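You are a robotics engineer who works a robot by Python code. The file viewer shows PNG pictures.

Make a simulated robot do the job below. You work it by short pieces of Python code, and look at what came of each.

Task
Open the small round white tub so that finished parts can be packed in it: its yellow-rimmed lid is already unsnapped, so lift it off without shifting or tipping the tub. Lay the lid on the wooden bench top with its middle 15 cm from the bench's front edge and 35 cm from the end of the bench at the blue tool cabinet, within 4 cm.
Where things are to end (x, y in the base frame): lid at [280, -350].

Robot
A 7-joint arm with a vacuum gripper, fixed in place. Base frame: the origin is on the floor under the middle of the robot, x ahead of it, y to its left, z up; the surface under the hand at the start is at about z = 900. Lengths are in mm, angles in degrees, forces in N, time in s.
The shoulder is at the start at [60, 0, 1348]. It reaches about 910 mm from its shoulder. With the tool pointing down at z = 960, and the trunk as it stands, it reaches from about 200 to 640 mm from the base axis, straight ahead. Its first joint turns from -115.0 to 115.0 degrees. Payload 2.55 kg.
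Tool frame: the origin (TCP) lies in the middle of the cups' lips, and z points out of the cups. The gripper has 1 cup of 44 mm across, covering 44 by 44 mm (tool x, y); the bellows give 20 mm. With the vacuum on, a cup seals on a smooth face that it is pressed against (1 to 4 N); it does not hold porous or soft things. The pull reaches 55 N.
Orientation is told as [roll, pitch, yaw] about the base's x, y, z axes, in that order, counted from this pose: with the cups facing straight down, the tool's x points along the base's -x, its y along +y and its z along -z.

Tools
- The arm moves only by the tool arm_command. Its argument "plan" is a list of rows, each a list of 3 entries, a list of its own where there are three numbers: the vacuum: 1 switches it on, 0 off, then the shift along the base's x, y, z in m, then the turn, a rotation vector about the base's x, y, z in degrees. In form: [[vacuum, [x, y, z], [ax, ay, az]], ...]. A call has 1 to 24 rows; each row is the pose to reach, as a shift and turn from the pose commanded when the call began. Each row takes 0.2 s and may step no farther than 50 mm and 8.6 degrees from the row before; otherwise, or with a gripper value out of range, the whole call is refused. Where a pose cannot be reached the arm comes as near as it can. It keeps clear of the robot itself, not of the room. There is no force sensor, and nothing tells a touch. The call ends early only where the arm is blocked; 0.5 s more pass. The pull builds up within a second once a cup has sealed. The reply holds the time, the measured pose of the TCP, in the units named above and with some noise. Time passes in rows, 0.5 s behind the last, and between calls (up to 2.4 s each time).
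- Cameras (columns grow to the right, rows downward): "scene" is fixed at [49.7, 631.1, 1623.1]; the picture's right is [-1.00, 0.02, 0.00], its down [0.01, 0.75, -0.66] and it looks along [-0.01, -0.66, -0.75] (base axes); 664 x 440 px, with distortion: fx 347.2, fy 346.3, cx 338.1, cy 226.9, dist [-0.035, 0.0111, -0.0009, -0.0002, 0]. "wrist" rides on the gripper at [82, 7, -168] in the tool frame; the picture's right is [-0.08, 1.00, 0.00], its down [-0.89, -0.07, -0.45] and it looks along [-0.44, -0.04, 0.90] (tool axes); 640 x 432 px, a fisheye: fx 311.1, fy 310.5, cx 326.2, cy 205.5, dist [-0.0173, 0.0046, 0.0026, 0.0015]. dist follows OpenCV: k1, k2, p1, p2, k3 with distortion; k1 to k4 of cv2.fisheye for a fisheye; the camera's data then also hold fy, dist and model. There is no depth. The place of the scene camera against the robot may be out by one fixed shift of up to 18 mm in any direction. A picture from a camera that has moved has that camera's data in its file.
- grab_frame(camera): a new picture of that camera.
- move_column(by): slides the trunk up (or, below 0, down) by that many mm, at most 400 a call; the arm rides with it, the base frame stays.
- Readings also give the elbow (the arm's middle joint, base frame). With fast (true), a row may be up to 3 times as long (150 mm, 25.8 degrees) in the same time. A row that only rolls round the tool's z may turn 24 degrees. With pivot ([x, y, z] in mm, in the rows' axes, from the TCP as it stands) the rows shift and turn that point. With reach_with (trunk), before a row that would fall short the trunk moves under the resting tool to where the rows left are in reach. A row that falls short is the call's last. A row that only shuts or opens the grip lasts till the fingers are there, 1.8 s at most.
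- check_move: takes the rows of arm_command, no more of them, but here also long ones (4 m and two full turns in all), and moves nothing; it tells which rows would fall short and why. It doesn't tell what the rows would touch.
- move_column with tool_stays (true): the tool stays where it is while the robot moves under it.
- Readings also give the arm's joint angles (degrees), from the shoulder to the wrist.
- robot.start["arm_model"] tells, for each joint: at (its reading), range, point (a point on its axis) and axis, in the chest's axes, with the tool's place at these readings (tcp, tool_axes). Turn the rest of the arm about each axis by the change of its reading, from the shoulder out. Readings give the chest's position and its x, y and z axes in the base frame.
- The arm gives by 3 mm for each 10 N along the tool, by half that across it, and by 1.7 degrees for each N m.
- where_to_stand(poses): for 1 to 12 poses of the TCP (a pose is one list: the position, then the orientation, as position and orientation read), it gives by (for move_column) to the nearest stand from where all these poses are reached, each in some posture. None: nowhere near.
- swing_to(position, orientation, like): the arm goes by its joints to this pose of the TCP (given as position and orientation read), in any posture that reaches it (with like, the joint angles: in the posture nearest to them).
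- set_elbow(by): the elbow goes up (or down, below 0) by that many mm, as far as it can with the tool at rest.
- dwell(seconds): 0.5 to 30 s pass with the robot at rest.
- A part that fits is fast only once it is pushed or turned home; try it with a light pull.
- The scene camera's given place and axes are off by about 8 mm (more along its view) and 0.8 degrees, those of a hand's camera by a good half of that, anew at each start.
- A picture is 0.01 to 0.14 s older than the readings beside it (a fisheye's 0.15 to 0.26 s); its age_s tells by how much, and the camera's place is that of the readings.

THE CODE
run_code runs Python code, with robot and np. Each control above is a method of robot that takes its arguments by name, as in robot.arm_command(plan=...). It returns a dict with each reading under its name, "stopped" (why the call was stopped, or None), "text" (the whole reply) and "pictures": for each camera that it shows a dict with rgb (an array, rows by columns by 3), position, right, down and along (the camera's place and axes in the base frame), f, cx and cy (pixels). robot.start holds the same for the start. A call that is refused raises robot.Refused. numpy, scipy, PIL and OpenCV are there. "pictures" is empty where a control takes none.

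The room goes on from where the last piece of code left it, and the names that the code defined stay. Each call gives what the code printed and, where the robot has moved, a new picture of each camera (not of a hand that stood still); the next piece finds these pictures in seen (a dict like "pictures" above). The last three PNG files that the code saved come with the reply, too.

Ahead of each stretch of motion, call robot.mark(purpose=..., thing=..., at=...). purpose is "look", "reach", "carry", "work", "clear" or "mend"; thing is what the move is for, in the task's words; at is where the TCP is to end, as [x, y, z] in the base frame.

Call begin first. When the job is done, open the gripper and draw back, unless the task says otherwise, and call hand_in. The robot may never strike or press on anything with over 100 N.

Request:
begin()

```text
The code runs in /workdir/runs/start0.
clock: 0.0
position: [317.1, -238.6, 1194.5]
orientation: [0.0, 0.0, 0.0]
joint angles: [42.7, 6.8, 6.5, 117.8, 0.0, 48.9, -42.7]
elbow: [125.0, -63.1, 1648.8]
trunk travel left (down, up): [-900.0, 90.0]
chest position: [-0.1, 0.0, 1347.8]
chest axes: [[1.0, -0.0002, -0.0001], [0.0002, 1.0, -0.0003], [0.0001, 0.0003, 1.0]]
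at 0 s; pictures: scene, wrist
```

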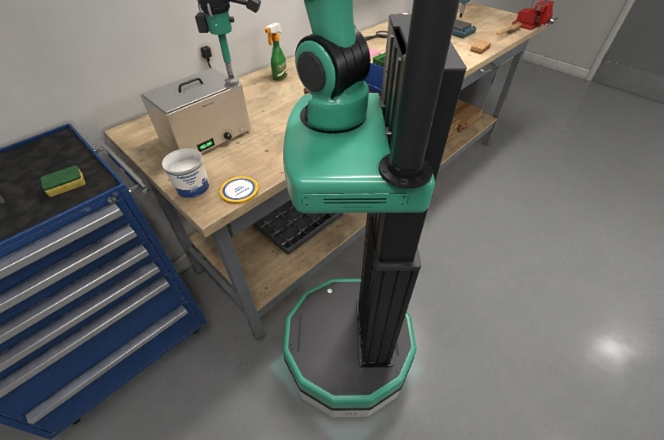

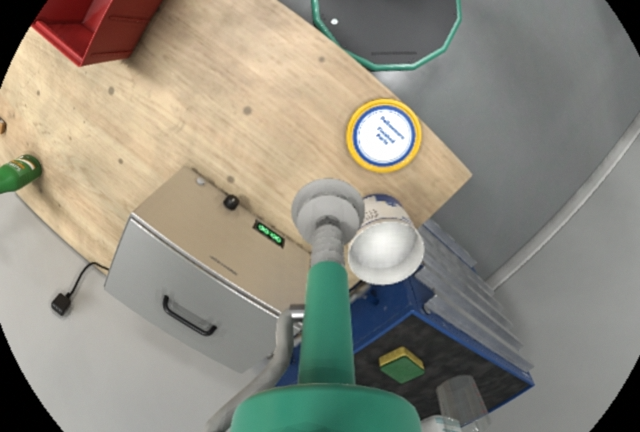

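```python
import numpy as np, cv2
from PIL import Image
print(robot.start.keys())
for k,v in robot.start.items():
    if k not in('pictures',): print(k, v)
P=robot.start['pictures']
for k,v in P.items():
    print(k,{a:b for a,b in v.items() if a!='rgb'})
s=P['scene']['rgb']; w=P['wrist']['rgb']
Image.fromarray(s[110:260,120:320]).resize((1200,900),Image.LANCZOS).save('s.png')
Image.fromarray(w[70:310,270:510]).resize((1080,1080),Image.LANCZOS).save('w.png')
Image.fromarray(s).resize((1328,880),Image.LANCZOS).save('sf.png')
```

```text
dict_keys(['stopped', 'text', 'clock', 'position', 'orientation', 'joint angles', 'elbow', 'trunk travel left (down, up)', 'chest position', 'chest axes', 'pictures', 'arm_model'])
stopped None
text clock: 0.0
position: [317.1, -238.6, 1194.5]
orientation: [0.0, 0.0, 0.0]
joint angles: [42.7, 6.8, 6.5, 117.8, 0.0, 48.9, -42.7]
elbow: [125.0, -63.1, 1648.8]
trunk travel left (down, up): [-900.0, 90.0]
chest position: [-0.1, 0.0, 1347.8]
chest axes: [[1.0, -0.0002, -0.0001], [0.0002, 1.0, -0.0003], [0.0001, 0.0003, 1.0]]
clock 0.0
position [317.1, -238.6, 1194.5]
orientation [0.0, 0.0, 0.0]
joint angles [42.7, 6.8, 6.5, 117.8, 0.0, 48.9, -42.7]
elbow [125.0, -63.1, 1648.8]
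trunk travel left (down, up) [-900.0, 90.0]
chest position [-0.1, 0.0, 1347.8]
chest axes [[1.0, -0.0002, -0.0001], [0.0002, 1.0, -0.0003], [0.0001, 0.0003, 1.0]]
arm_model {'at': [42.69, 6.79, 6.48, 117.83, 0.0, 48.91, -42.67], 'range': [[-112.0, 112.0], [-18.0, 155.0], [-26.0, 95.0], [2.0, 147.0], [-164.0, 164.0], [-115.0, 55.0], [-172.0, 172.0]], 'point': [[59.8, -0.4, -99.8], [59.8, -0.4, 0.2], [73.4, -13.0, 156.0], [125.4, -61.1, 300.5], [198.8, -128.7, 260.9], [317.9, -238.5, 119.5], [317.9, -238.5, 49.5]], 'axis': [[0.0001, 0.0003, -1.0], [0.678, 0.735, 0.0003], [0.678, 0.735, 0.0003], [0.678, 0.735, 0.0003], [0.554, -0.5108, -0.6574], [0.678, 0.7351, 0.0002], [0.0001, 0.0003, -1.0]], 'slides': [False, False, False, False, False, False, False], 'tcp': [317.9, -238.5, -153.5], 'tool_axes': [[-1.0, 0.0002, -0.0001], [0.0002, 1.0, 0.0003], [0.0001, 0.0003, -1.0]]}
scene {'position': array([  49.7,  631.1, 1623.1]), 'right': array([-0.9999,  0.0161,  0.    ]), 'down': array([ 0.012 ,  0.7471, -0.6646]), 'along': array([-0.0107, -0.6645, -0.7472]), 'f': 347.2, 'cx': 338.1, 'cy': 226.9, 'fy': 346.3, 'dist': array([-0.035 ,  0.0111, -0.0009, -0.0002,  0.    ]), 'model': 'radial', 'age_s': 0.096}
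wrist {'position': array([ 235.8, -230.6, 1361.6]), 'right': array([7.960e-02, 9.968e-01, 7.000e-04]), 'down': array([ 0.8928, -0.0717,  0.4446]), 'along': array([ 0.4433, -0.0347, -0.8957]), 'f': 311.1, 'cx': 326.2, 'cy': 205.5, 'fy': 310.5, 'dist': array([-0.0173,  0.0046,  0.0026,  0.0015]), 'model': 'fisheye', 'age_s': 0.197}
at 0 s; pictures: s.png, w.png, sf.png
```

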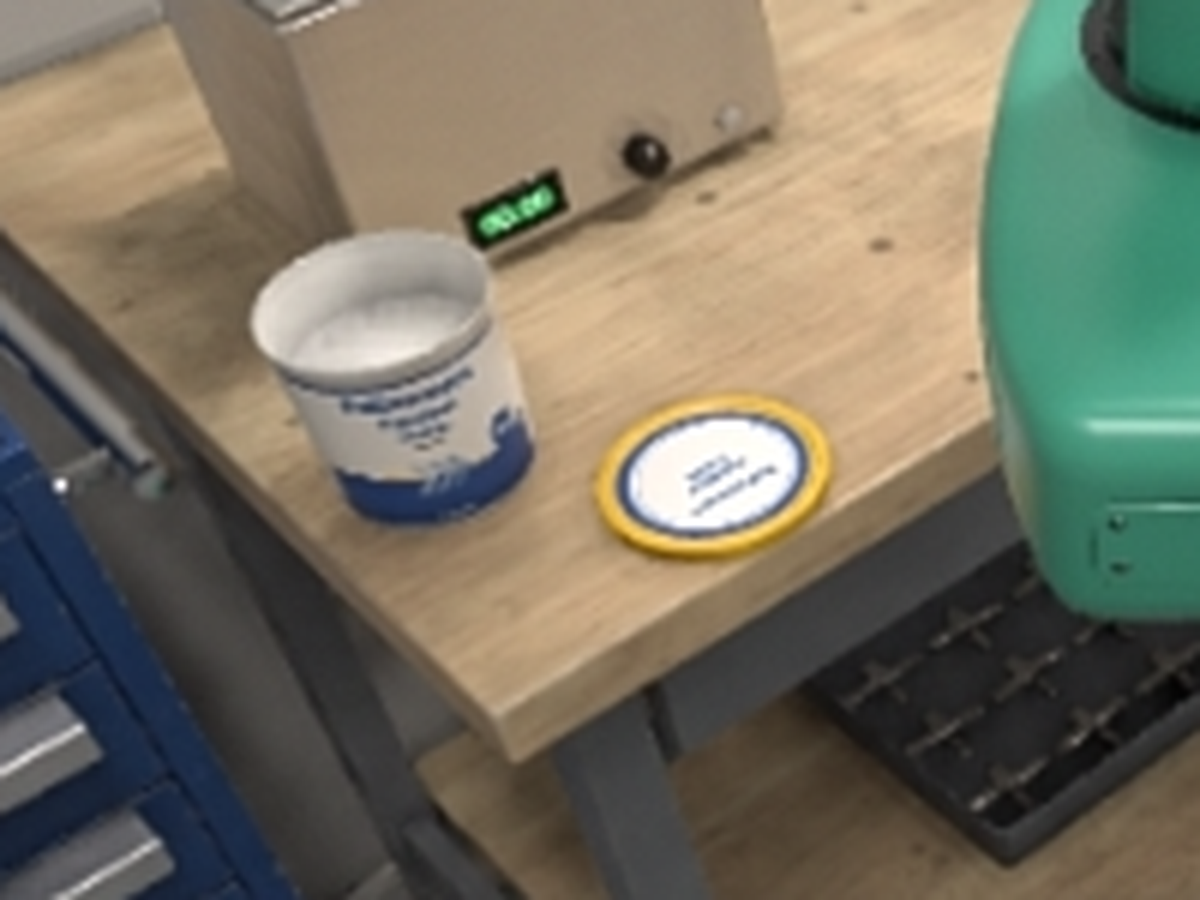

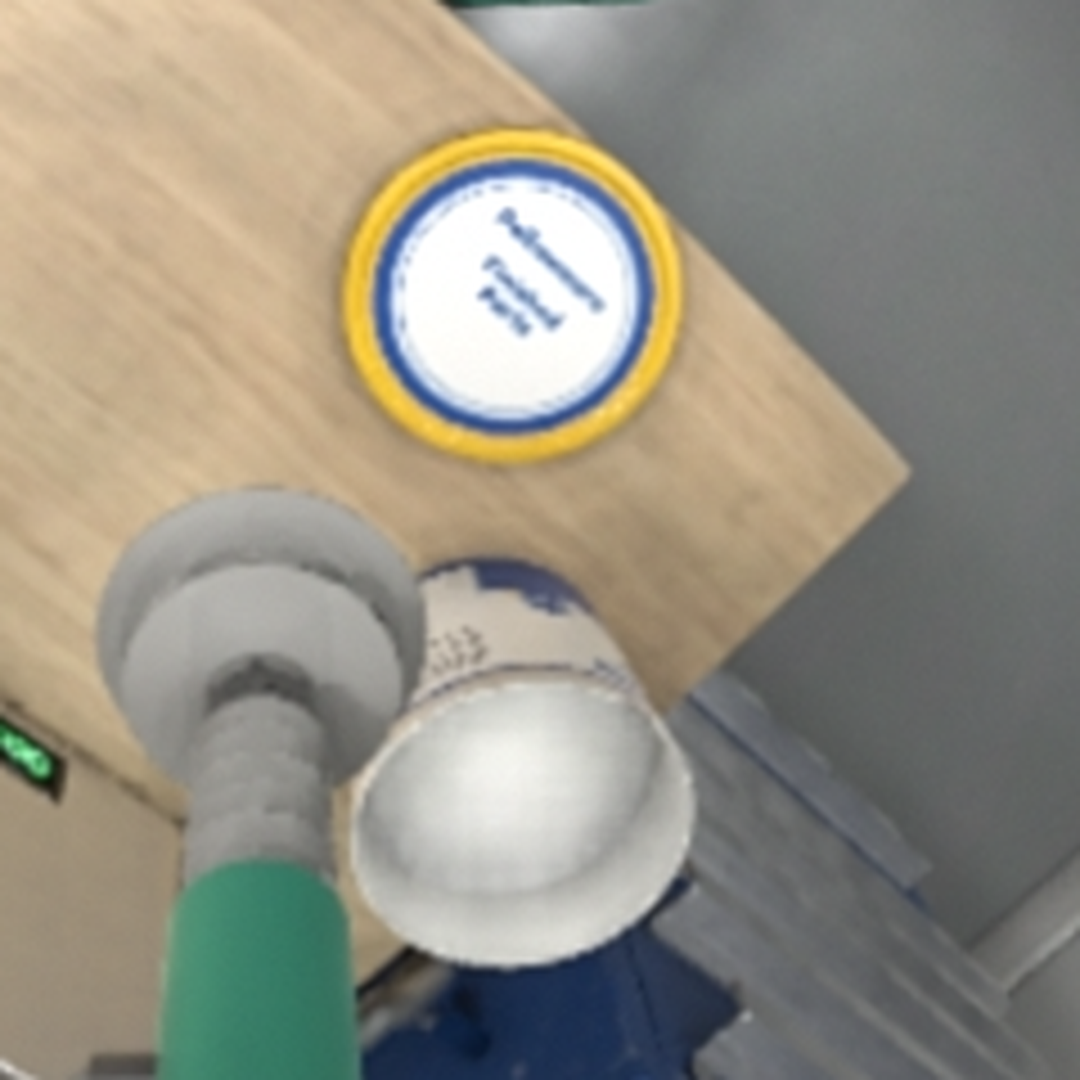

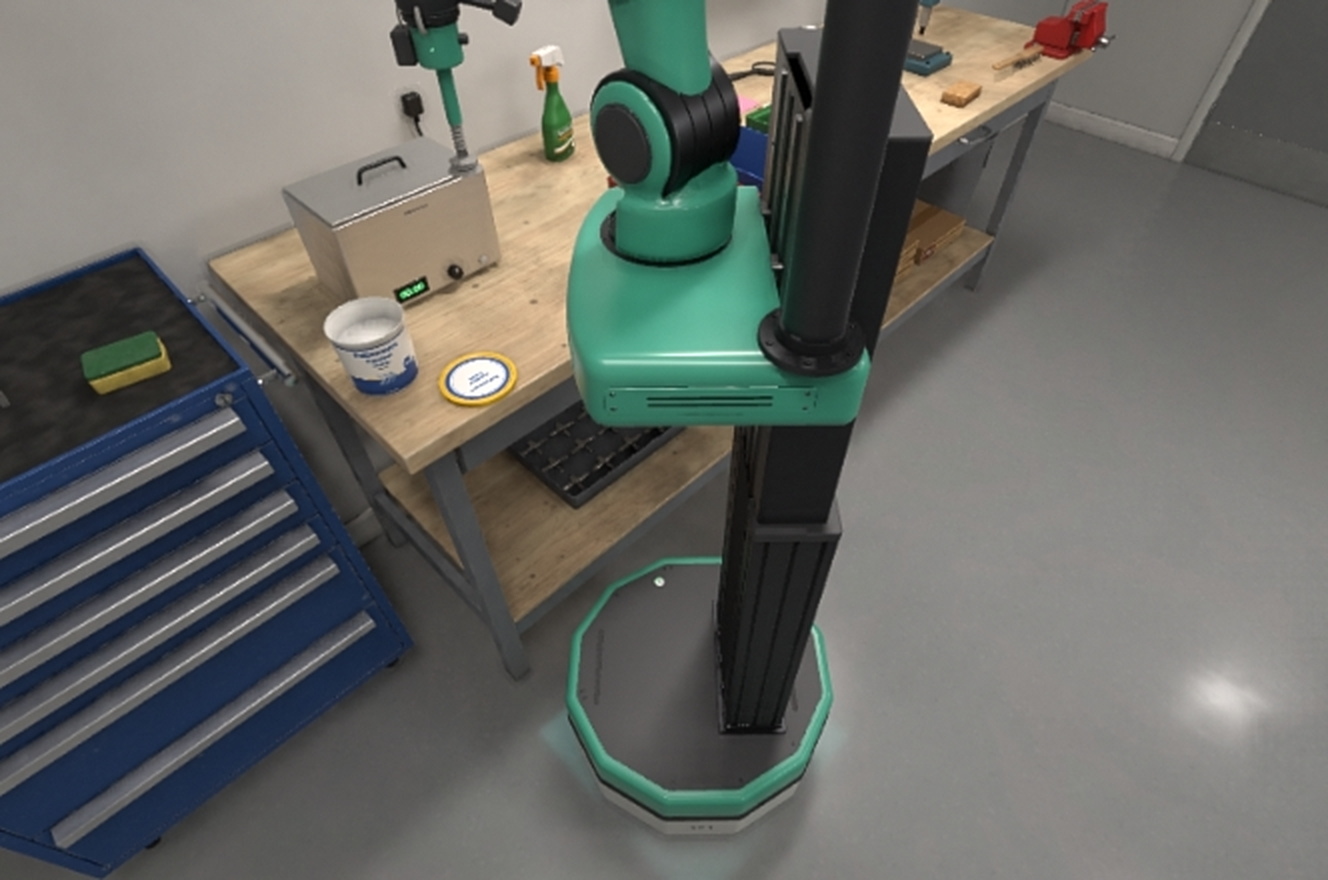

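```python
def ray(c,u,v):
    K=np.array([[c['f'],0,c['cx']],[0,c['fy'],c['cy']],[0,0,1.]])
    p=np.array([[[u,v]]],float)
    if c['model']=='fisheye': q=cv2.fisheye.undistortPoints(p,K,np.array(c['dist'],float))[0,0]
    else: q=cv2.undistortPoints(p,K,np.array(c['dist'],float))[0,0]
    d=q[0]*np.array(c['right'])+q[1]*np.array(c['down'])+np.array(c['along'])
    return np.array(c['position'],float),d/np.linalg.norm(d)
def onz(c,u,v,z):
    o,d=ray(c,u,v); return o+d*(z-o[2])/d[2]
def tri(rs):
    A=np.zeros((3,3));b=np.zeros(3)
    for o,d in rs:
        M=np.eye(3)-np.outer(d,d);A+=M;b+=M@o
    p=np.linalg.solve(A,b)
    return p,[float(np.linalg.norm(np.cross(p-o,d))) for o,d in rs]
def proj(c,p):
    p=np.atleast_2d(np.array(p,float))-c['position']
    q=np.stack([p@c['right'],p@c['down'],p@c['along']],1)
    K=np.array([[c['f'],0,c['cx']],[0,c['fy'],c['cy']],[0,0,1.]])
    if c['model']=='fisheye': r,_=cv2.fisheye.projectPoints(q[None],np.zeros(3),np.zeros(3),K,np.array(c['dist'],float))
    else: r,_=cv2.projectPoints(q,np.zeros(3),np.zeros(3),K,np.array(c['dist'],float))
    return r.reshape(-1,2)
S,W=P['scene'],P['wrist']
fs=lambda x,y:(120+(x+.5)/6-.5,110+(y+.5)/6-.5)
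fw=lambda x,y:(270+(x+.5)/4.5-.5,70+(y+.5)/4.5-.5)
print('lid',tri([ray(S,*fs(714,474)),ray(W,*fw(514,296))]))
print('corner',tri([ray(S,*fs(500,718)),ray(W,*fw(911,468))]))
print('tub top',tri([ray(S,*fs(371,303)),ray(W,*fw(522,820))]))
print('knob',tri([ray(S,*fs(646,156)),ray(W,231,202)]))
for n,(a,b) in dict(lid=((714,474),(514,296)),corner=((500,718),(911,468))).items():
    print(n,onz(S,*fs(*a),900),onz(W,*fw(*b),900))
for pt in [(450,10),(911,468),(690,690)]: print(onz(W,*fw(*pt),900))
print(onz(W,278,0,900))
print(proj(W,[280,-350,900]),proj(S,[280,-350,900]))
Image.fromarray(w).resize((1600,1080),Image.LANCZOS).save('wf.png')
```

```text
lid (array([ 342.09445566, -155.07235882,  919.65408171]), [4.478925098572469, 4.478925098572562])
corner (array([415.02077139,  -1.23047214, 910.15667697]), [3.9379853668878524, 3.9379853668878724])
tub top (array([ 482.34446732, -168.87738001, 1017.91800391]), [0.3420322007230484, 0.3420322007231925])
knob (array([ 415.02436414, -388.35736445,  953.63449667]), [4.894156785154001, 4.89415678515391])
lid [ 345.36127523 -176.238527    900.        ] [ 351.61032681 -150.95366393  900.        ]
corner [415.76395897  -9.07053568 900.        ] [423.38795601   5.02333983 900.        ]
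[ 252.87432707 -168.35425164  900.        ]
[423.38795601   5.02333983 900.        ]
[512.33544886 -80.67697375 900.        ]
[ 132.04407746 -290.88201179  900.        ]
[[248.91173648 100.79999832]] [[266.46428852 154.39206669]]
at 0 s; pictures: wf.png
```

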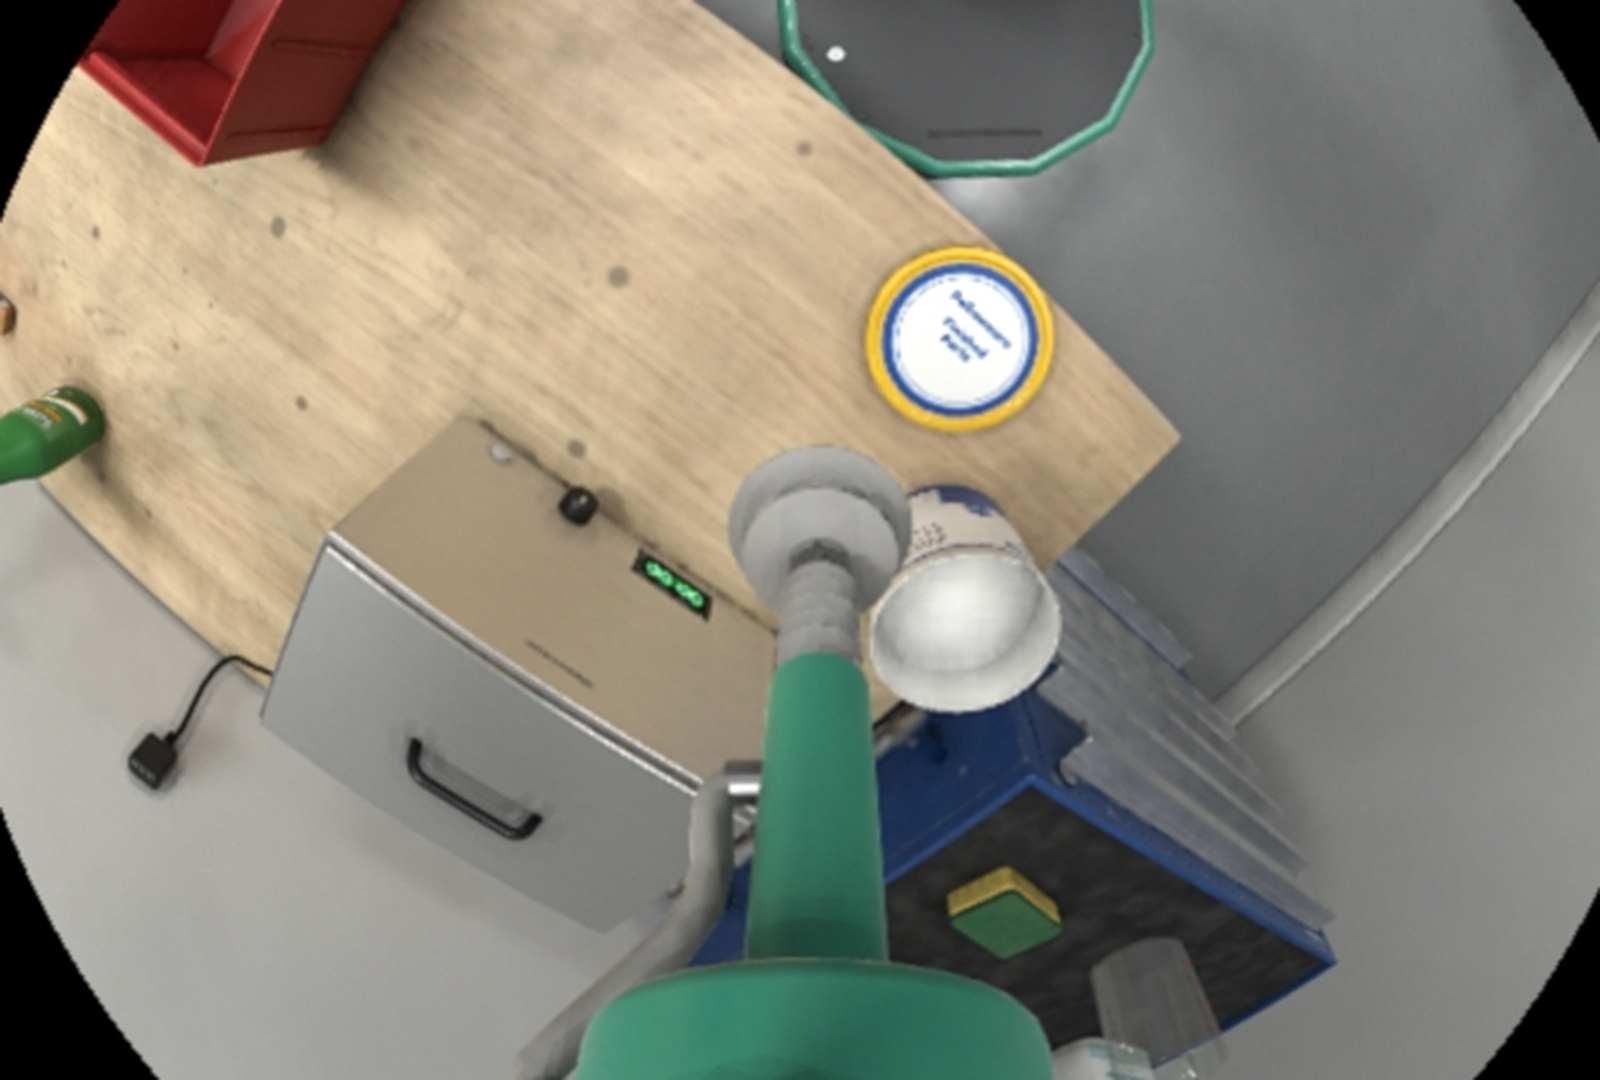

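```python
from scipy.optimize import least_squares
def yellow_contour(c,near,R=90,up=4):
    im=c['rgb']
    big=cv2.resize(im,None,fx=up,fy=up,interpolation=cv2.INTER_CUBIC)
    hsv=cv2.cvtColor(big,cv2.COLOR_RGB2HSV)
    m=((hsv[...,0]>15)&(hsv[...,0]<35)&(hsv[...,1]>140)&(hsv[...,2]>110)).astype(np.uint8)
    yy,xx=np.mgrid[:m.shape[0],:m.shape[1]]
    m[(xx/up-near[0])**2+(yy/up-near[1])**2>R*R]=0
    cs,_=cv2.findContours(m,cv2.RETR_EXTERNAL,cv2.CHAIN_APPROX_NONE)
    k=max(cs,key=cv2.contourArea)[:,0,:].astype(float)
    return (k+.5)/up-.5
def circ(pts):
    A=np.c_[2*pts[:,:2],np.ones(len(pts))];b=(pts[:,:2]**2).sum(1)
    x=np.linalg.lstsq(A,b,rcond=None)[0];r=np.sqrt(x[2]+x[0]**2+x[1]**2)
    return x[:2],r,np.std(np.linalg.norm(pts[:,:2]-x[:2],axis=1))
kw=yellow_contour(W,(384,135),50);ks=yellow_contour(S,(239,189),26)
for z in(900,905,910,915,920):
    print(z,circ(np.array([onz(W,*p,z) for p in kw[::8]])),circ(np.array([onz(S,*p,z) for p in ks[::4]])))
tcp=np.array(robot.start['position'])
a=np.linspace(0,2*np.pi,60)
big=cv2.resize(w,None,fx=4,fy=4,interpolation=cv2.INTER_CUBIC)
for p in proj(W,tcp+np.c_[22*np.cos(a),22*np.sin(a),0*a]): cv2.circle(big,tuple(int(round((q+.5)*4-.5)) for q in p),2,(255,0,0),-1)
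for p in kw[::10]: cv2.circle(big,tuple(int(round((q+.5)*4-.5)) for q in p),1,(255,0,255),-1)
Image.fromarray(big[320:1200,1050:1800]).save('w.png')
Image.fromarray(w[330:432,360:540]).resize((1080,612),Image.LANCZOS).save('w2.png')
Image.fromarray(s[0:130,250:580]).resize((1320,520),Image.LANCZOS).save('s2.png')
d=lambda p:list((np.array(p)-tcp)/1000)
print(robot.check_move(plan=[[0,d([348,-153,1000]),[0,0,0]],[0,d([348,-153,898]),[0,0,0]],[0,d([348,-153,960]),[0,0,0]],[0,d([280,-350,960]),[0,0,0]],[0,d([280,-350,898]),[0,0,0]],[0,d([280,-350,1060]),[0,0,0]]])['text'])
```

```text
900 (array([ 353.17410797, -151.0366953 ]), np.float64(59.30293426870283), np.float64(0.7351392693063663)) (array([ 345.45908883, -174.62728064]), np.float64(58.59020663060548), np.float64(4.6295183823118835))
905 (array([ 351.90272465, -151.89851619]), np.float64(58.66057146249913), np.float64(0.7271763222818366)) (array([ 343.41401147, -169.05594002]), np.float64(58.18507451451459), np.float64(4.597506776843623))
910 (array([ 350.63134133, -152.76033708]), np.float64(58.0182086562961), np.float64(0.7192133752573024)) (array([ 341.3689341, -163.4845994]), np.float64(57.77994239842367), np.float64(4.565495171375095))
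915 (array([ 349.35995801, -153.62215797]), np.float64(57.375845850090414), np.float64(0.7112504282327706)) (array([ 339.32385673, -157.91325878]), np.float64(57.37481028233336), np.float64(4.53348356590625))
920 (array([ 348.08857469, -154.48397886]), np.float64(56.73348304388788), np.float64(0.7032874812082359)) (array([ 337.27877936, -152.34191816]), np.float64(56.96967816624708), np.float64(4.50147196043701))
every row is in reach
at 0 s; pictures: scene, wrist, w.png, w2.png, s2.png
```

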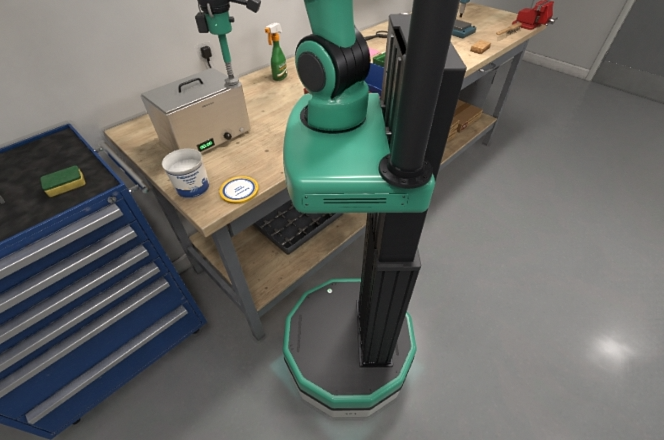

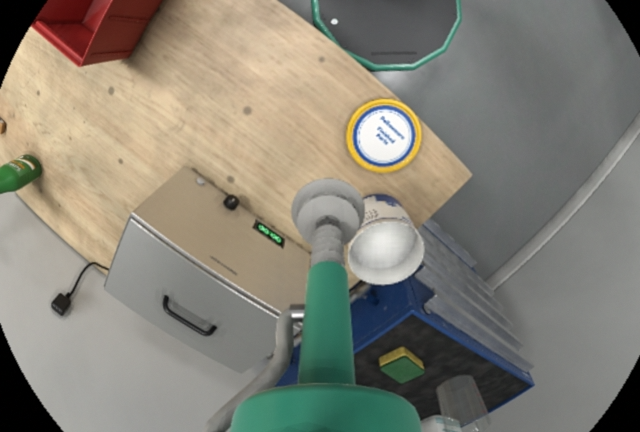

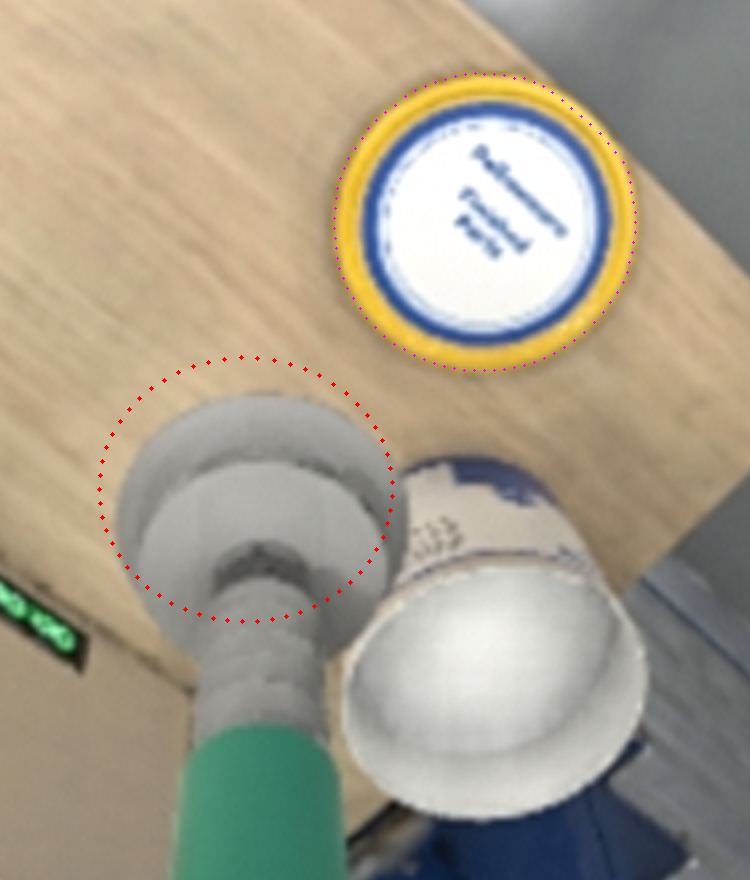

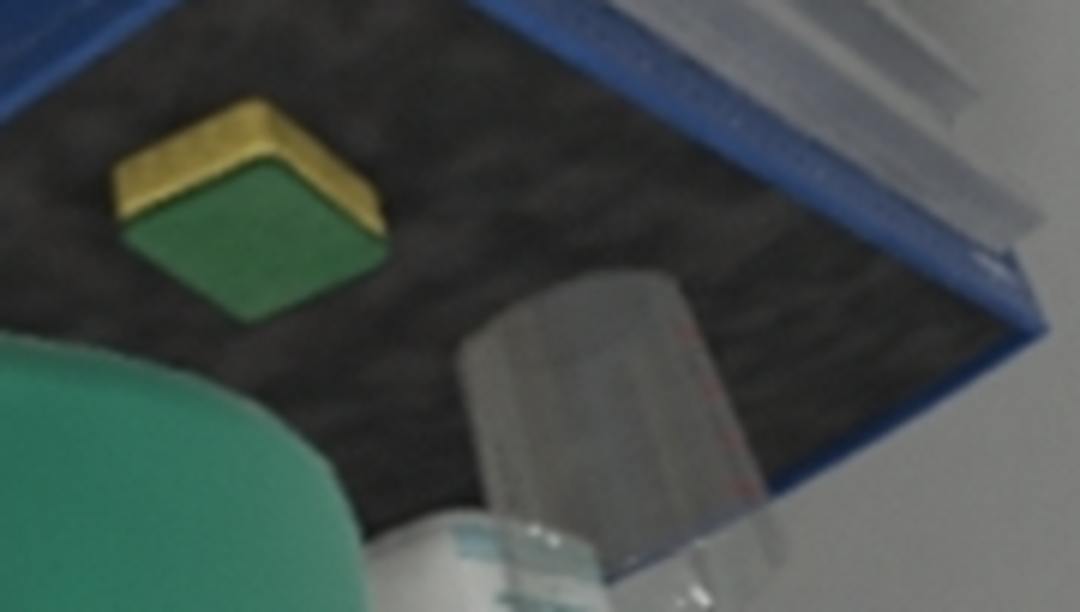

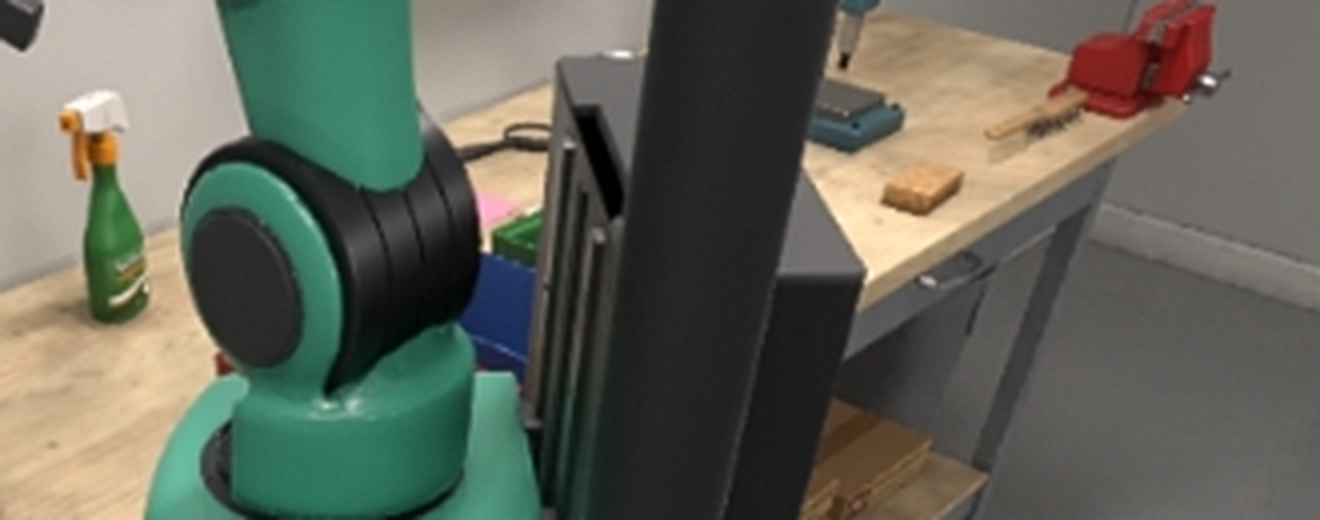

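```python
cmd=np.array([317.1,-238.6,1194.5])
def go(pts,vac):
    global cmd
    vs=vac if hasattr(vac,'__len__') else [vac]*len(pts)
    plan=[[int(v),[float(x) for x in (np.array(p)-cmd)/1000],[0,0,0]] for p,v in zip(pts,vs)]
    r=robot.arm_command(plan=plan)
    cmd=np.array(pts[-1],float)
    print(r['text']); print('stopped',r['stopped'])
    return r
def bez(ctrl,n):
    ctrl=np.array(ctrl,float)
    def ev(t):
        q=ctrl.copy()
        while len(q)>1:q=q[:-1]*(1-t)+q[1:]*t
        return q[0]
    ts=np.linspace(0,1,400);c=np.array([ev(t) for t in ts])
    L=np.r_[0,np.cumsum(np.linalg.norm(np.diff(c,axis=0),axis=1))]
    u=np.arange(1,n+1)/n; u=0.35*u+0.65*(3*u*u-2*u**3)
    out=np.array([ev(np.interp(x*L[-1],L,ts)) for x in u])
    print('steps',np.round(np.linalg.norm(np.diff(np.vstack([ctrl[0],out]),axis=0),axis=1),1))
    return out
pts=bez([cmd,[345,-155,1070],[345,-155,960]],8)
robot.mark(purpose='reach',thing='yellow-rimmed lid',at=[345,-155,902])
r=go(pts,0)
```

```text
steps [18.2 29.9 37.6 41.5 41.5 37.6 29.9 18.2]
clock: 2.8
position: [346.9, -155.0, 960.2]
orientation: [0.0, 0.0, 0.0]
joint angles: [28.4, 31.7, 24.7, 113.1, -0.1, 10.5, -28.3]
elbow: [265.5, -112.2, 1535.2]
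joints allow a turn about the tool's z of: [200.0, -140.0]
trunk travel left (down, up): [-900.0, 90.0]
chest position: [1.6, 0.4, 1346.8]
chest axes: [[1.0, 0.0, -0.0007], [0.0, 1.0, -0.0003], [0.0007, 0.0003, 1.0]]
stopped None
at 3 s; pictures: scene, wrist
```

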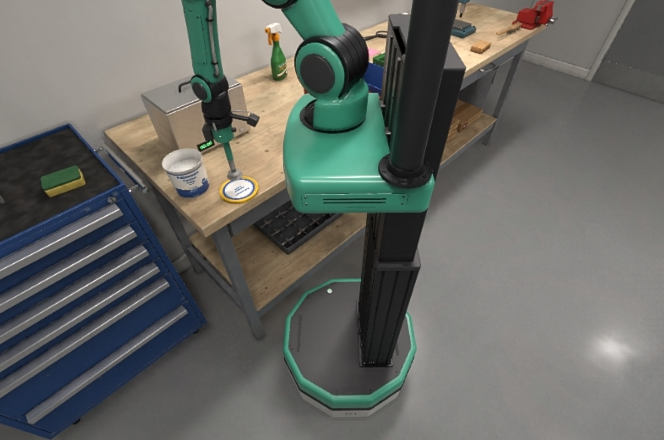

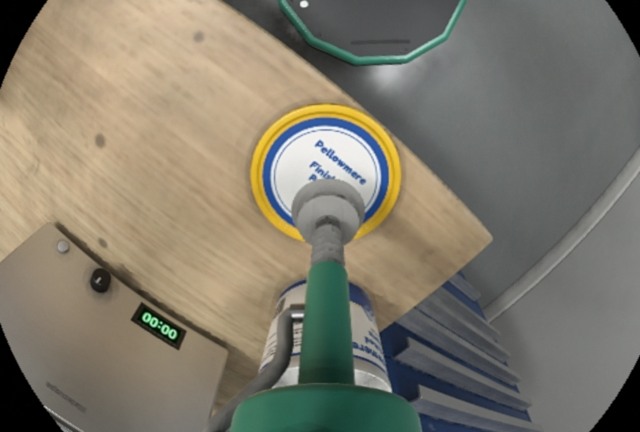

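```python
W2=robot.grab_frame(camera='wrist')['pictures']['wrist'];S2=seen['scene']
print(W2['position'],W2['along'])
def ring(c,ctr,rmax,skip=None):
    # radial edges: outer yellow edge, blue ring outer and inner edges
    im=c['rgb'].astype(np.float32);out={'y':[],'bo':[],'bi':[]}
    from scipy.ndimage import map_coordinates as mc
    for a in np.radians(np.arange(0,360,5)):
        if skip and skip[0]<np.degrees(a)<skip[1]: continue
        rr=np.arange(rmax*0.5,rmax*1.15,0.1)
        x=ctr[0]+rr*np.cos(a);y=ctr[1]+rr*np.sin(a)
        R,G,B=[mc(im[...,i],[y,x],order=1) for i in range(3)]
        yl=(R-B); i=np.argmax(yl); hi=yl[i]; lo=yl[-1]
        j=i+np.argmax(yl[i:]<(hi+lo)/2); out['y'].append((x[j],y[j]))
        k0=int(max(0,i-rmax*0.25/0.1))
        k=k0+np.argmin(R[k0:i]); th=(R[k]+R[i])/2
        j=k+np.argmax(R[k:]>th); out['bo'].append((x[j],y[j]))
        j=k-np.argmax(R[k::-1]>th); out['bi'].append((x[j],y[j]))
    return {k:np.array(v) for k,v in out.items()}
e1=ring(W,(384,135.5),38);e2=ring(W2,(326,173),75,(50,125))
for key in e1:
    for z in(895,900,905,910,915):
        a=circ(np.array([onz(W,*p,z) for p in e1[key]]));b=circ(np.array([onz(W2,*p,z) for p in e2[key]]))
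        print(key,z,np.round(a[0],1),round(a[1],2),round(a[2],2),'|',np.round(b[0],1),round(b[1],2),round(b[2],2))
print('corner',tri([ray(W,*fw(911,468)),ray(W2,492.5,238.5)]))
print('knot',tri([ray(W,247.3,110.3),ray(W2,100,140.5)]),tri([ray(W,321.5,59.3),ray(W2,199,37)]))
Image.fromarray(W2['rgb'][60:330,200:520]).resize((1280,1080),Image.LANCZOS).save('w.png')
Image.fromarray(S2['rgb'][110:260,120:320]).resize((1200,900),Image.LANCZOS).save('s.png')
```

```text
[ 264.  -148.7 1127. ] [ 0.4427 -0.0369 -0.8959]
y 895 [ 354.  -149.4] 59.99 0.3 | [ 355.4 -157.1] 61.4 0.25
y 900 [ 352.7 -150.2] 59.35 0.3 | [ 353.4 -156.9] 60.07 0.24
y 905 [ 351.5 -151.1] 58.7 0.29 | [ 351.5 -156.7] 58.75 0.24
y 910 [ 350.2 -152. ] 58.06 0.29 | [ 349.5 -156.5] 57.43 0.23
y 915 [ 348.9 -152.9] 57.42 0.29 | [ 347.5 -156.3] 56.1 0.23
bo 895 [ 354.3 -149.7] 49.7 0.17 | [ 355.8 -157.2] 51.19 0.11
bo 900 [ 353.1 -150.5] 49.17 0.17 | [ 353.8 -157.1] 50.08 0.1
bo 905 [ 351.8 -151.4] 48.64 0.16 | [ 351.8 -156.9] 48.98 0.1
bo 910 [ 350.5 -152.3] 48.1 0.16 | [ 349.8 -156.7] 47.88 0.1
bo 915 [ 349.2 -153.1] 47.57 0.16 | [ 347.9 -156.5] 46.77 0.1
bi 895 [ 354.2 -149.6] 43.39 0.17 | [ 354.8 -157.3] 44.01 1.8
bi 900 [ 353.  -150.5] 42.92 0.17 | [ 352.8 -157.1] 43.06 1.76
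bi 905 [ 351.7 -151.3] 42.46 0.17 | [ 350.9 -156.9] 42.11 1.73
bi 910 [ 350.4 -152.2] 41.99 0.17 | [ 348.9 -156.7] 41.16 1.69
bi 915 [ 349.2 -153.1] 41.53 0.17 | [ 346.9 -156.5] 40.22 1.65
corner (array([424.94991336,   3.40191053, 898.06786981]), [2.5846026780870486, 2.5846026780871414])
knot (array([ 293.50555646, -352.91899572,  905.89897256]), [0.07430311825711962, 0.07430311825716923]) (array([ 230.72017372, -236.6426685 ,  909.908599  ]), [0.7677315103057347, 0.7677315103057466])
at 3 s; pictures: w.png, s.png
```

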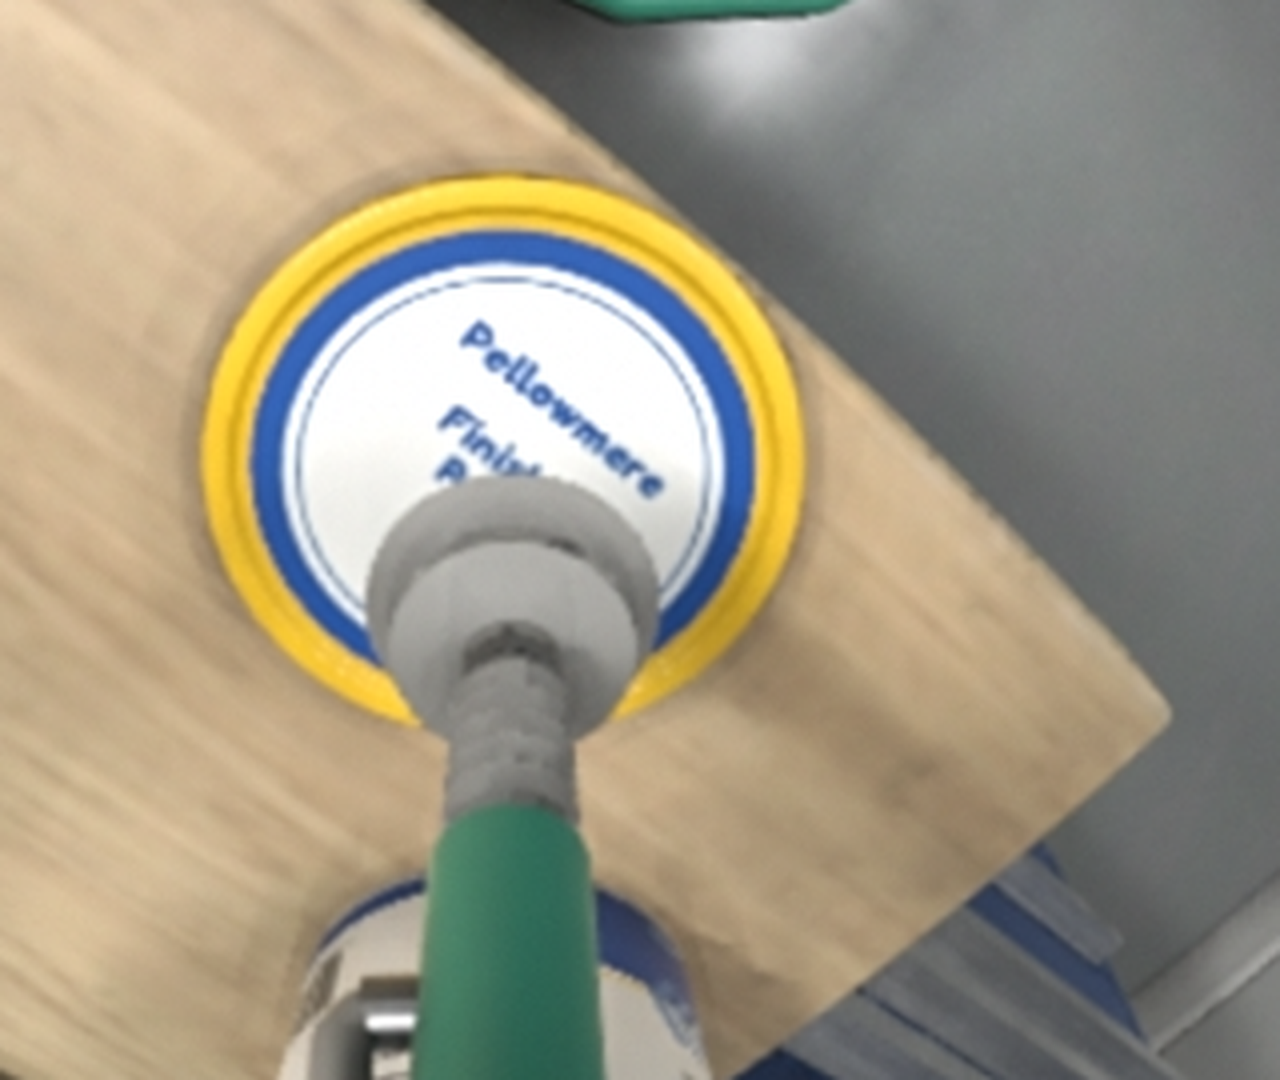

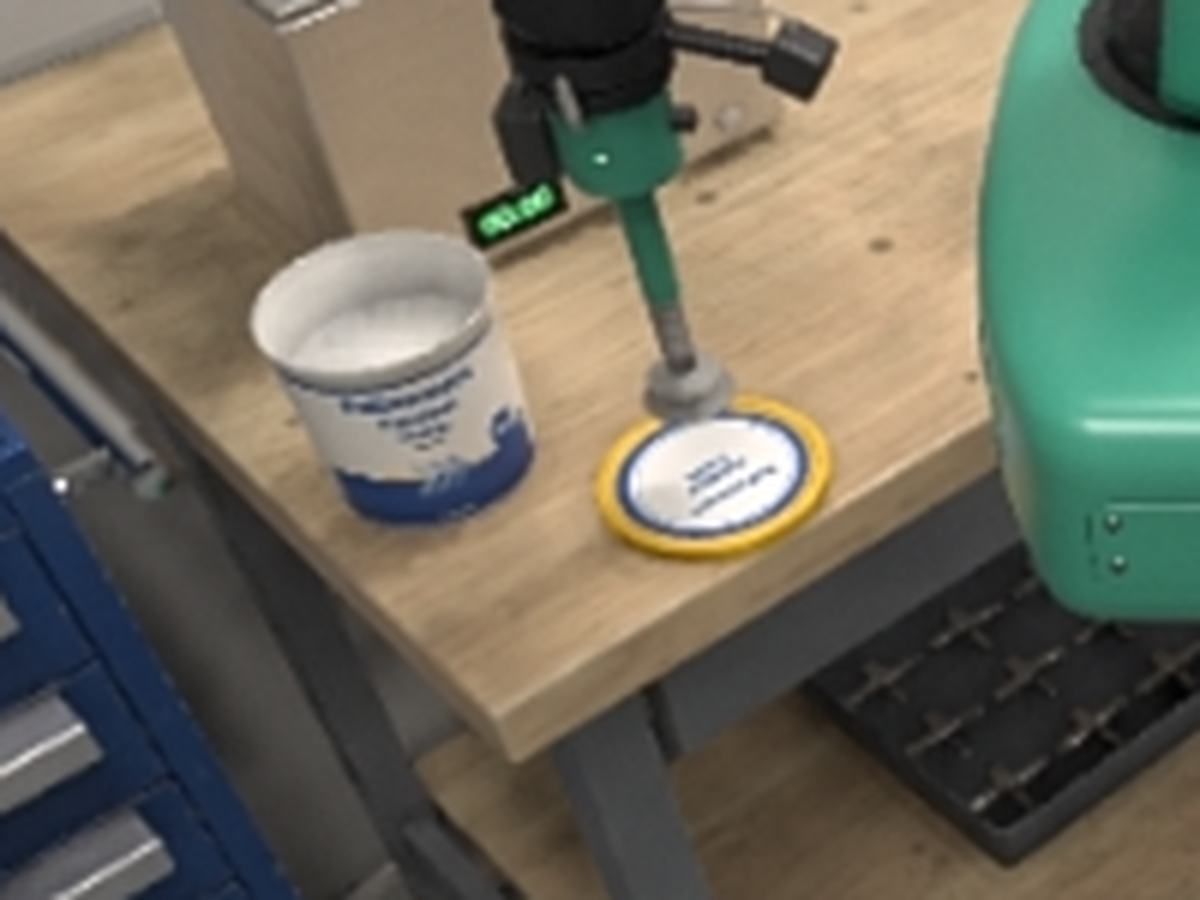

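```python
robot.mark(purpose='reach',thing='yellow-rimmed lid',at=[344,-159,900])
r=go([[344.3,-157.5,942],[344,-159,922],[344,-159,909],[344,-159,903],[344,-159,900]],[0,0,1,1,1])
W3=robot.grab_frame(camera='wrist')['pictures']['wrist']
Image.fromarray(W3['rgb'][80:350,170:490]).resize((1280,1080),Image.LANCZOS).save('w.png')
```

```text
clock: 4.0
position: [344.2, -158.0, 907.4]
orientation: [-0.1, -0.1, -0.1]
joint angles: [29.2, 41.2, 27.1, 106.0, 0.1, 5.8, -29.1]
elbow: [289.7, -128.1, 1491.8]
joints allow a turn about the tool's z of: [200.0, -140.0]
trunk travel left (down, up): [-900.0, 90.0]
chest position: [-2.6, 2.4, 1348.1]
chest axes: [[1.0, 0.0, 0.0021], [0.0, 1.0, -0.0016], [-0.0021, 0.0016, 1.0]]
stopped None
at 4 s; pictures: scene, wrist, w.png
```

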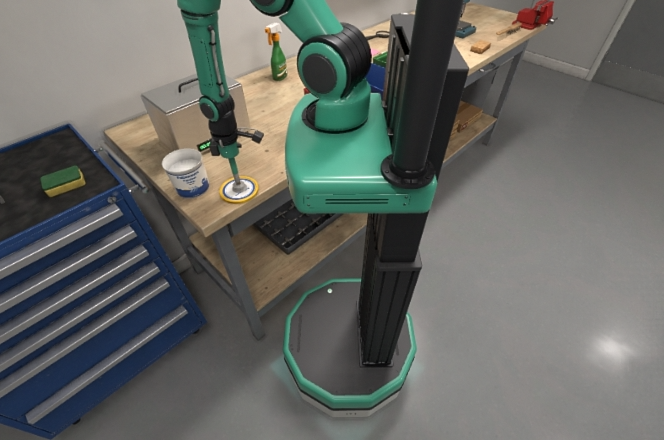

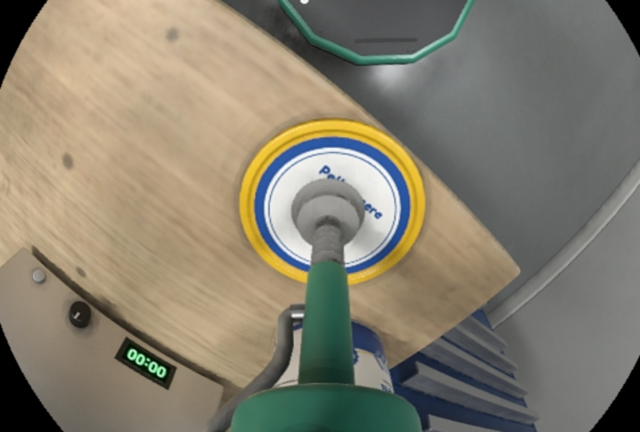

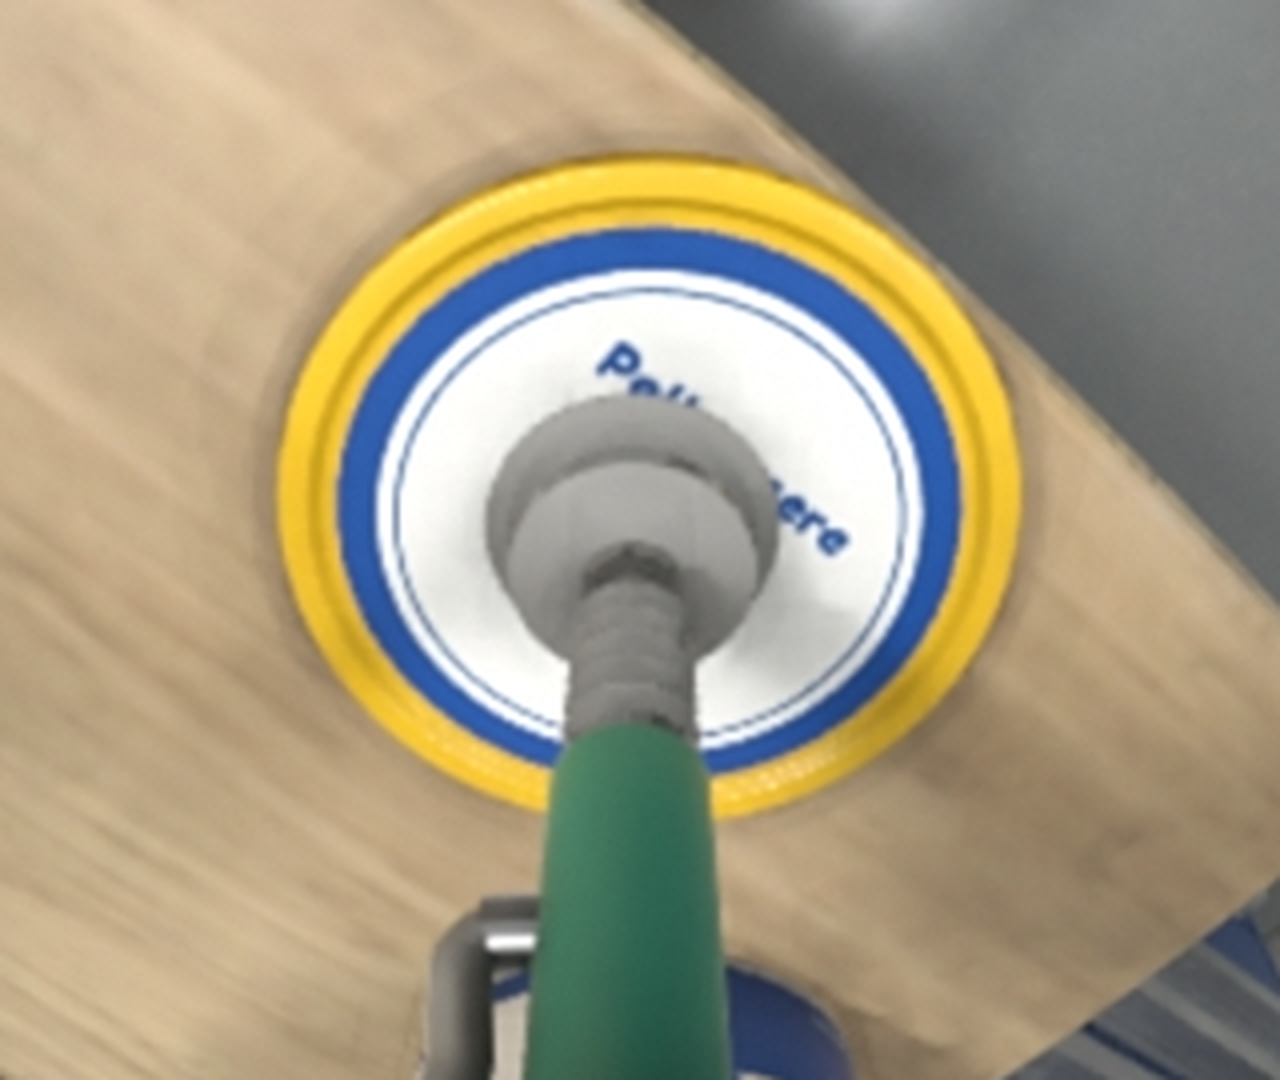

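```python
robot.mark(purpose='carry',thing='yellow-rimmed lid',at=[280,-353,906.5])
arc=bez([[344,-159,920],[344,-159,985],[280,-353,985],[280,-353,918]],9)
pts=[[344,-159,908],[344,-159,920]]+list(arc)+[[280,-353,910],[280,-353,906.5]]
r=go(pts,1)
W4=robot.grab_frame(camera='wrist')['pictures']['wrist']
Image.fromarray(W4['rgb'][80:350,170:490]).resize((1280,1080),Image.LANCZOS).save('w.png')
```

```text
steps [15.  24.1 30.9 35.  36.3 35.  30.9 24.1 15. ]
clock: 7.6
position: [278.8, -351.0, 906.6]
orientation: [0.0, 0.0, 0.0]
joint angles: [58.0, 49.9, 20.9, 90.0, -0.2, 19.2, -57.8]
elbow: [206.7, -238.9, 1468.1]
joints allow a turn about the tool's z of: [230.0, -110.0]
trunk travel left (down, up): [-900.0, 90.0]
chest position: [-1.7, 1.5, 1347.4]
chest axes: [[1.0, -0.0001, 0.0013], [0.0001, 1.0, -0.0013], [-0.0013, 0.0013, 1.0]]
stopped None
at 8 s; pictures: scene, wrist, w.png
```

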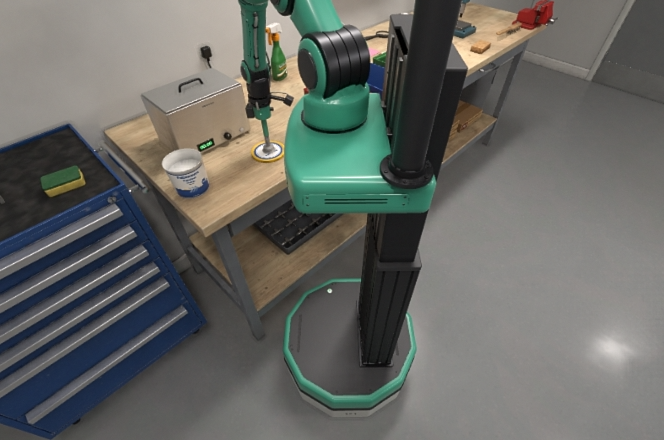

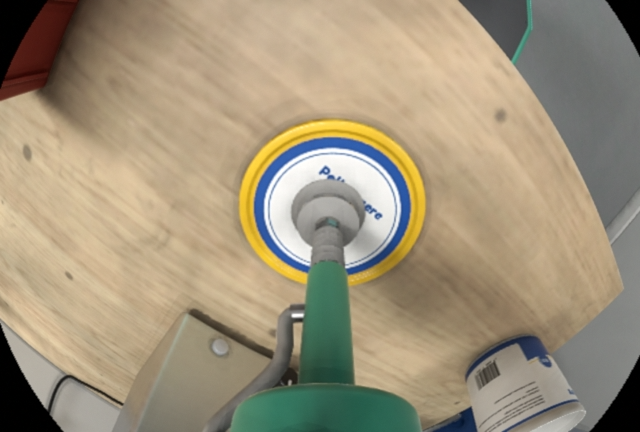

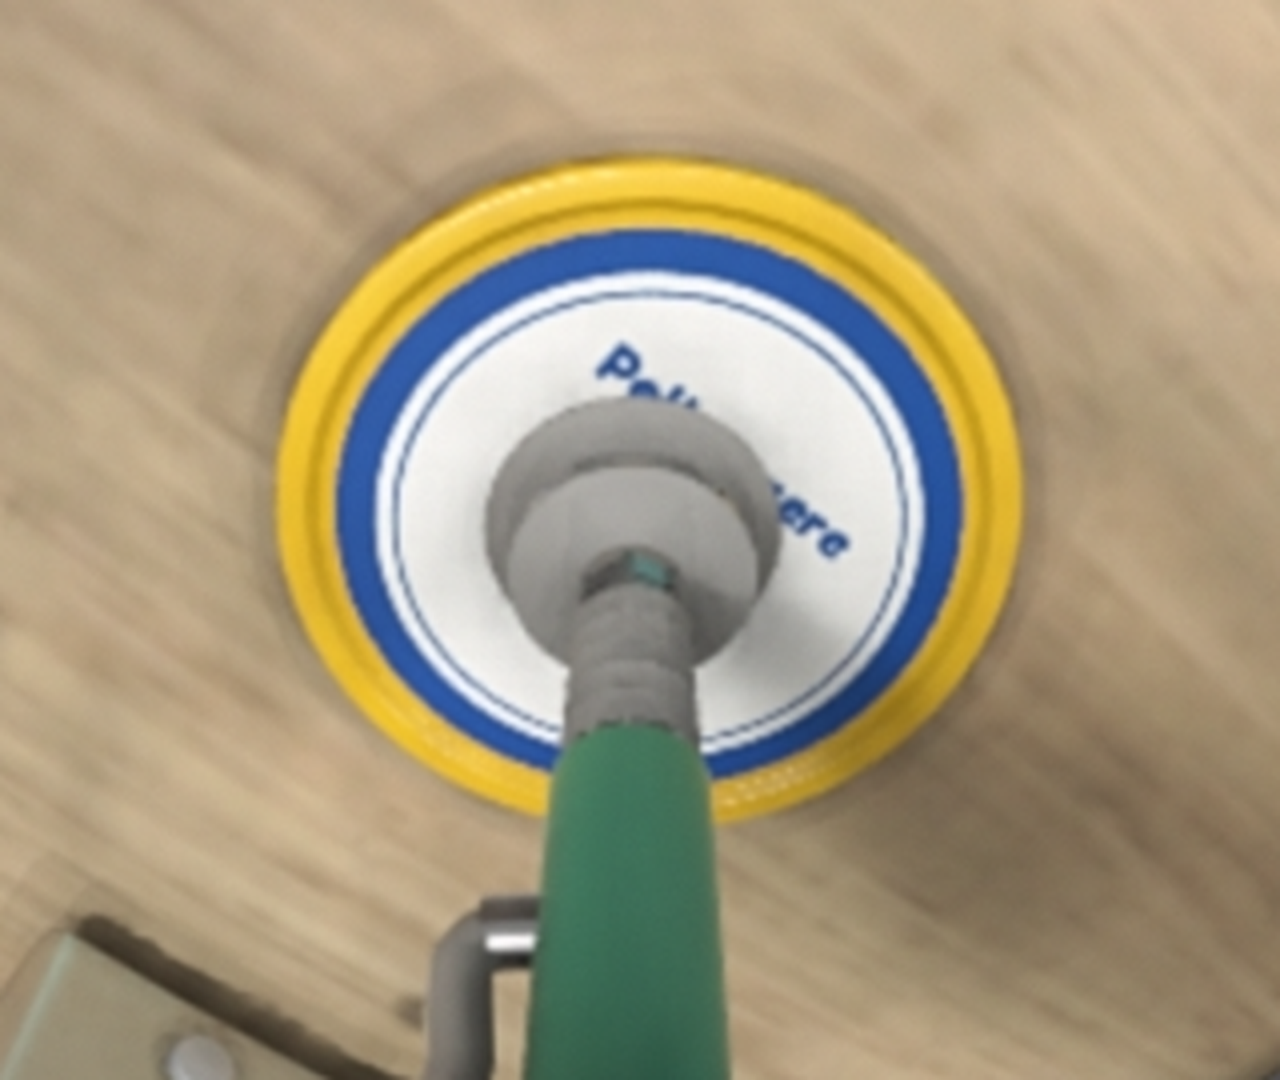

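```python
robot.mark(purpose='clear',thing='yellow-rimmed lid',at=[280,-353,1060])
r=go([[280,-353,z] for z in (906.5,906.5,907,912,930,965,1005,1040,1060)],0)
W5=robot.grab_frame(camera='wrist')['pictures']['wrist'];S5=robot.grab_frame(camera='scene')['pictures']['scene']
Image.fromarray(W5['rgb']).resize((1600,1080),Image.LANCZOS).save('wf.png')
Image.fromarray(S5['rgb'][90:240,120:320]).resize((1200,900),Image.LANCZOS).save('s.png')
```

```text
clock: 10.7
position: [280.2, -353.3, 1058.3]
orientation: [0.0, 0.0, 0.0]
joint angles: [58.0, 28.1, 16.1, 101.5, -0.1, 34.2, -57.9]
elbow: [171.3, -177.6, 1573.5]
joints allow a turn about the tool's z of: [230.0, -110.0]
trunk travel left (down, up): [-900.0, 90.0]
chest position: [0.8, -1.1, 1348.0]
chest axes: [[1.0, 0.0, -0.0002], [0.0, 1.0, 0.0004], [0.0002, -0.0004, 1.0]]
stopped None
at 11 s; pictures: scene, wrist, wf.png, s.png
```

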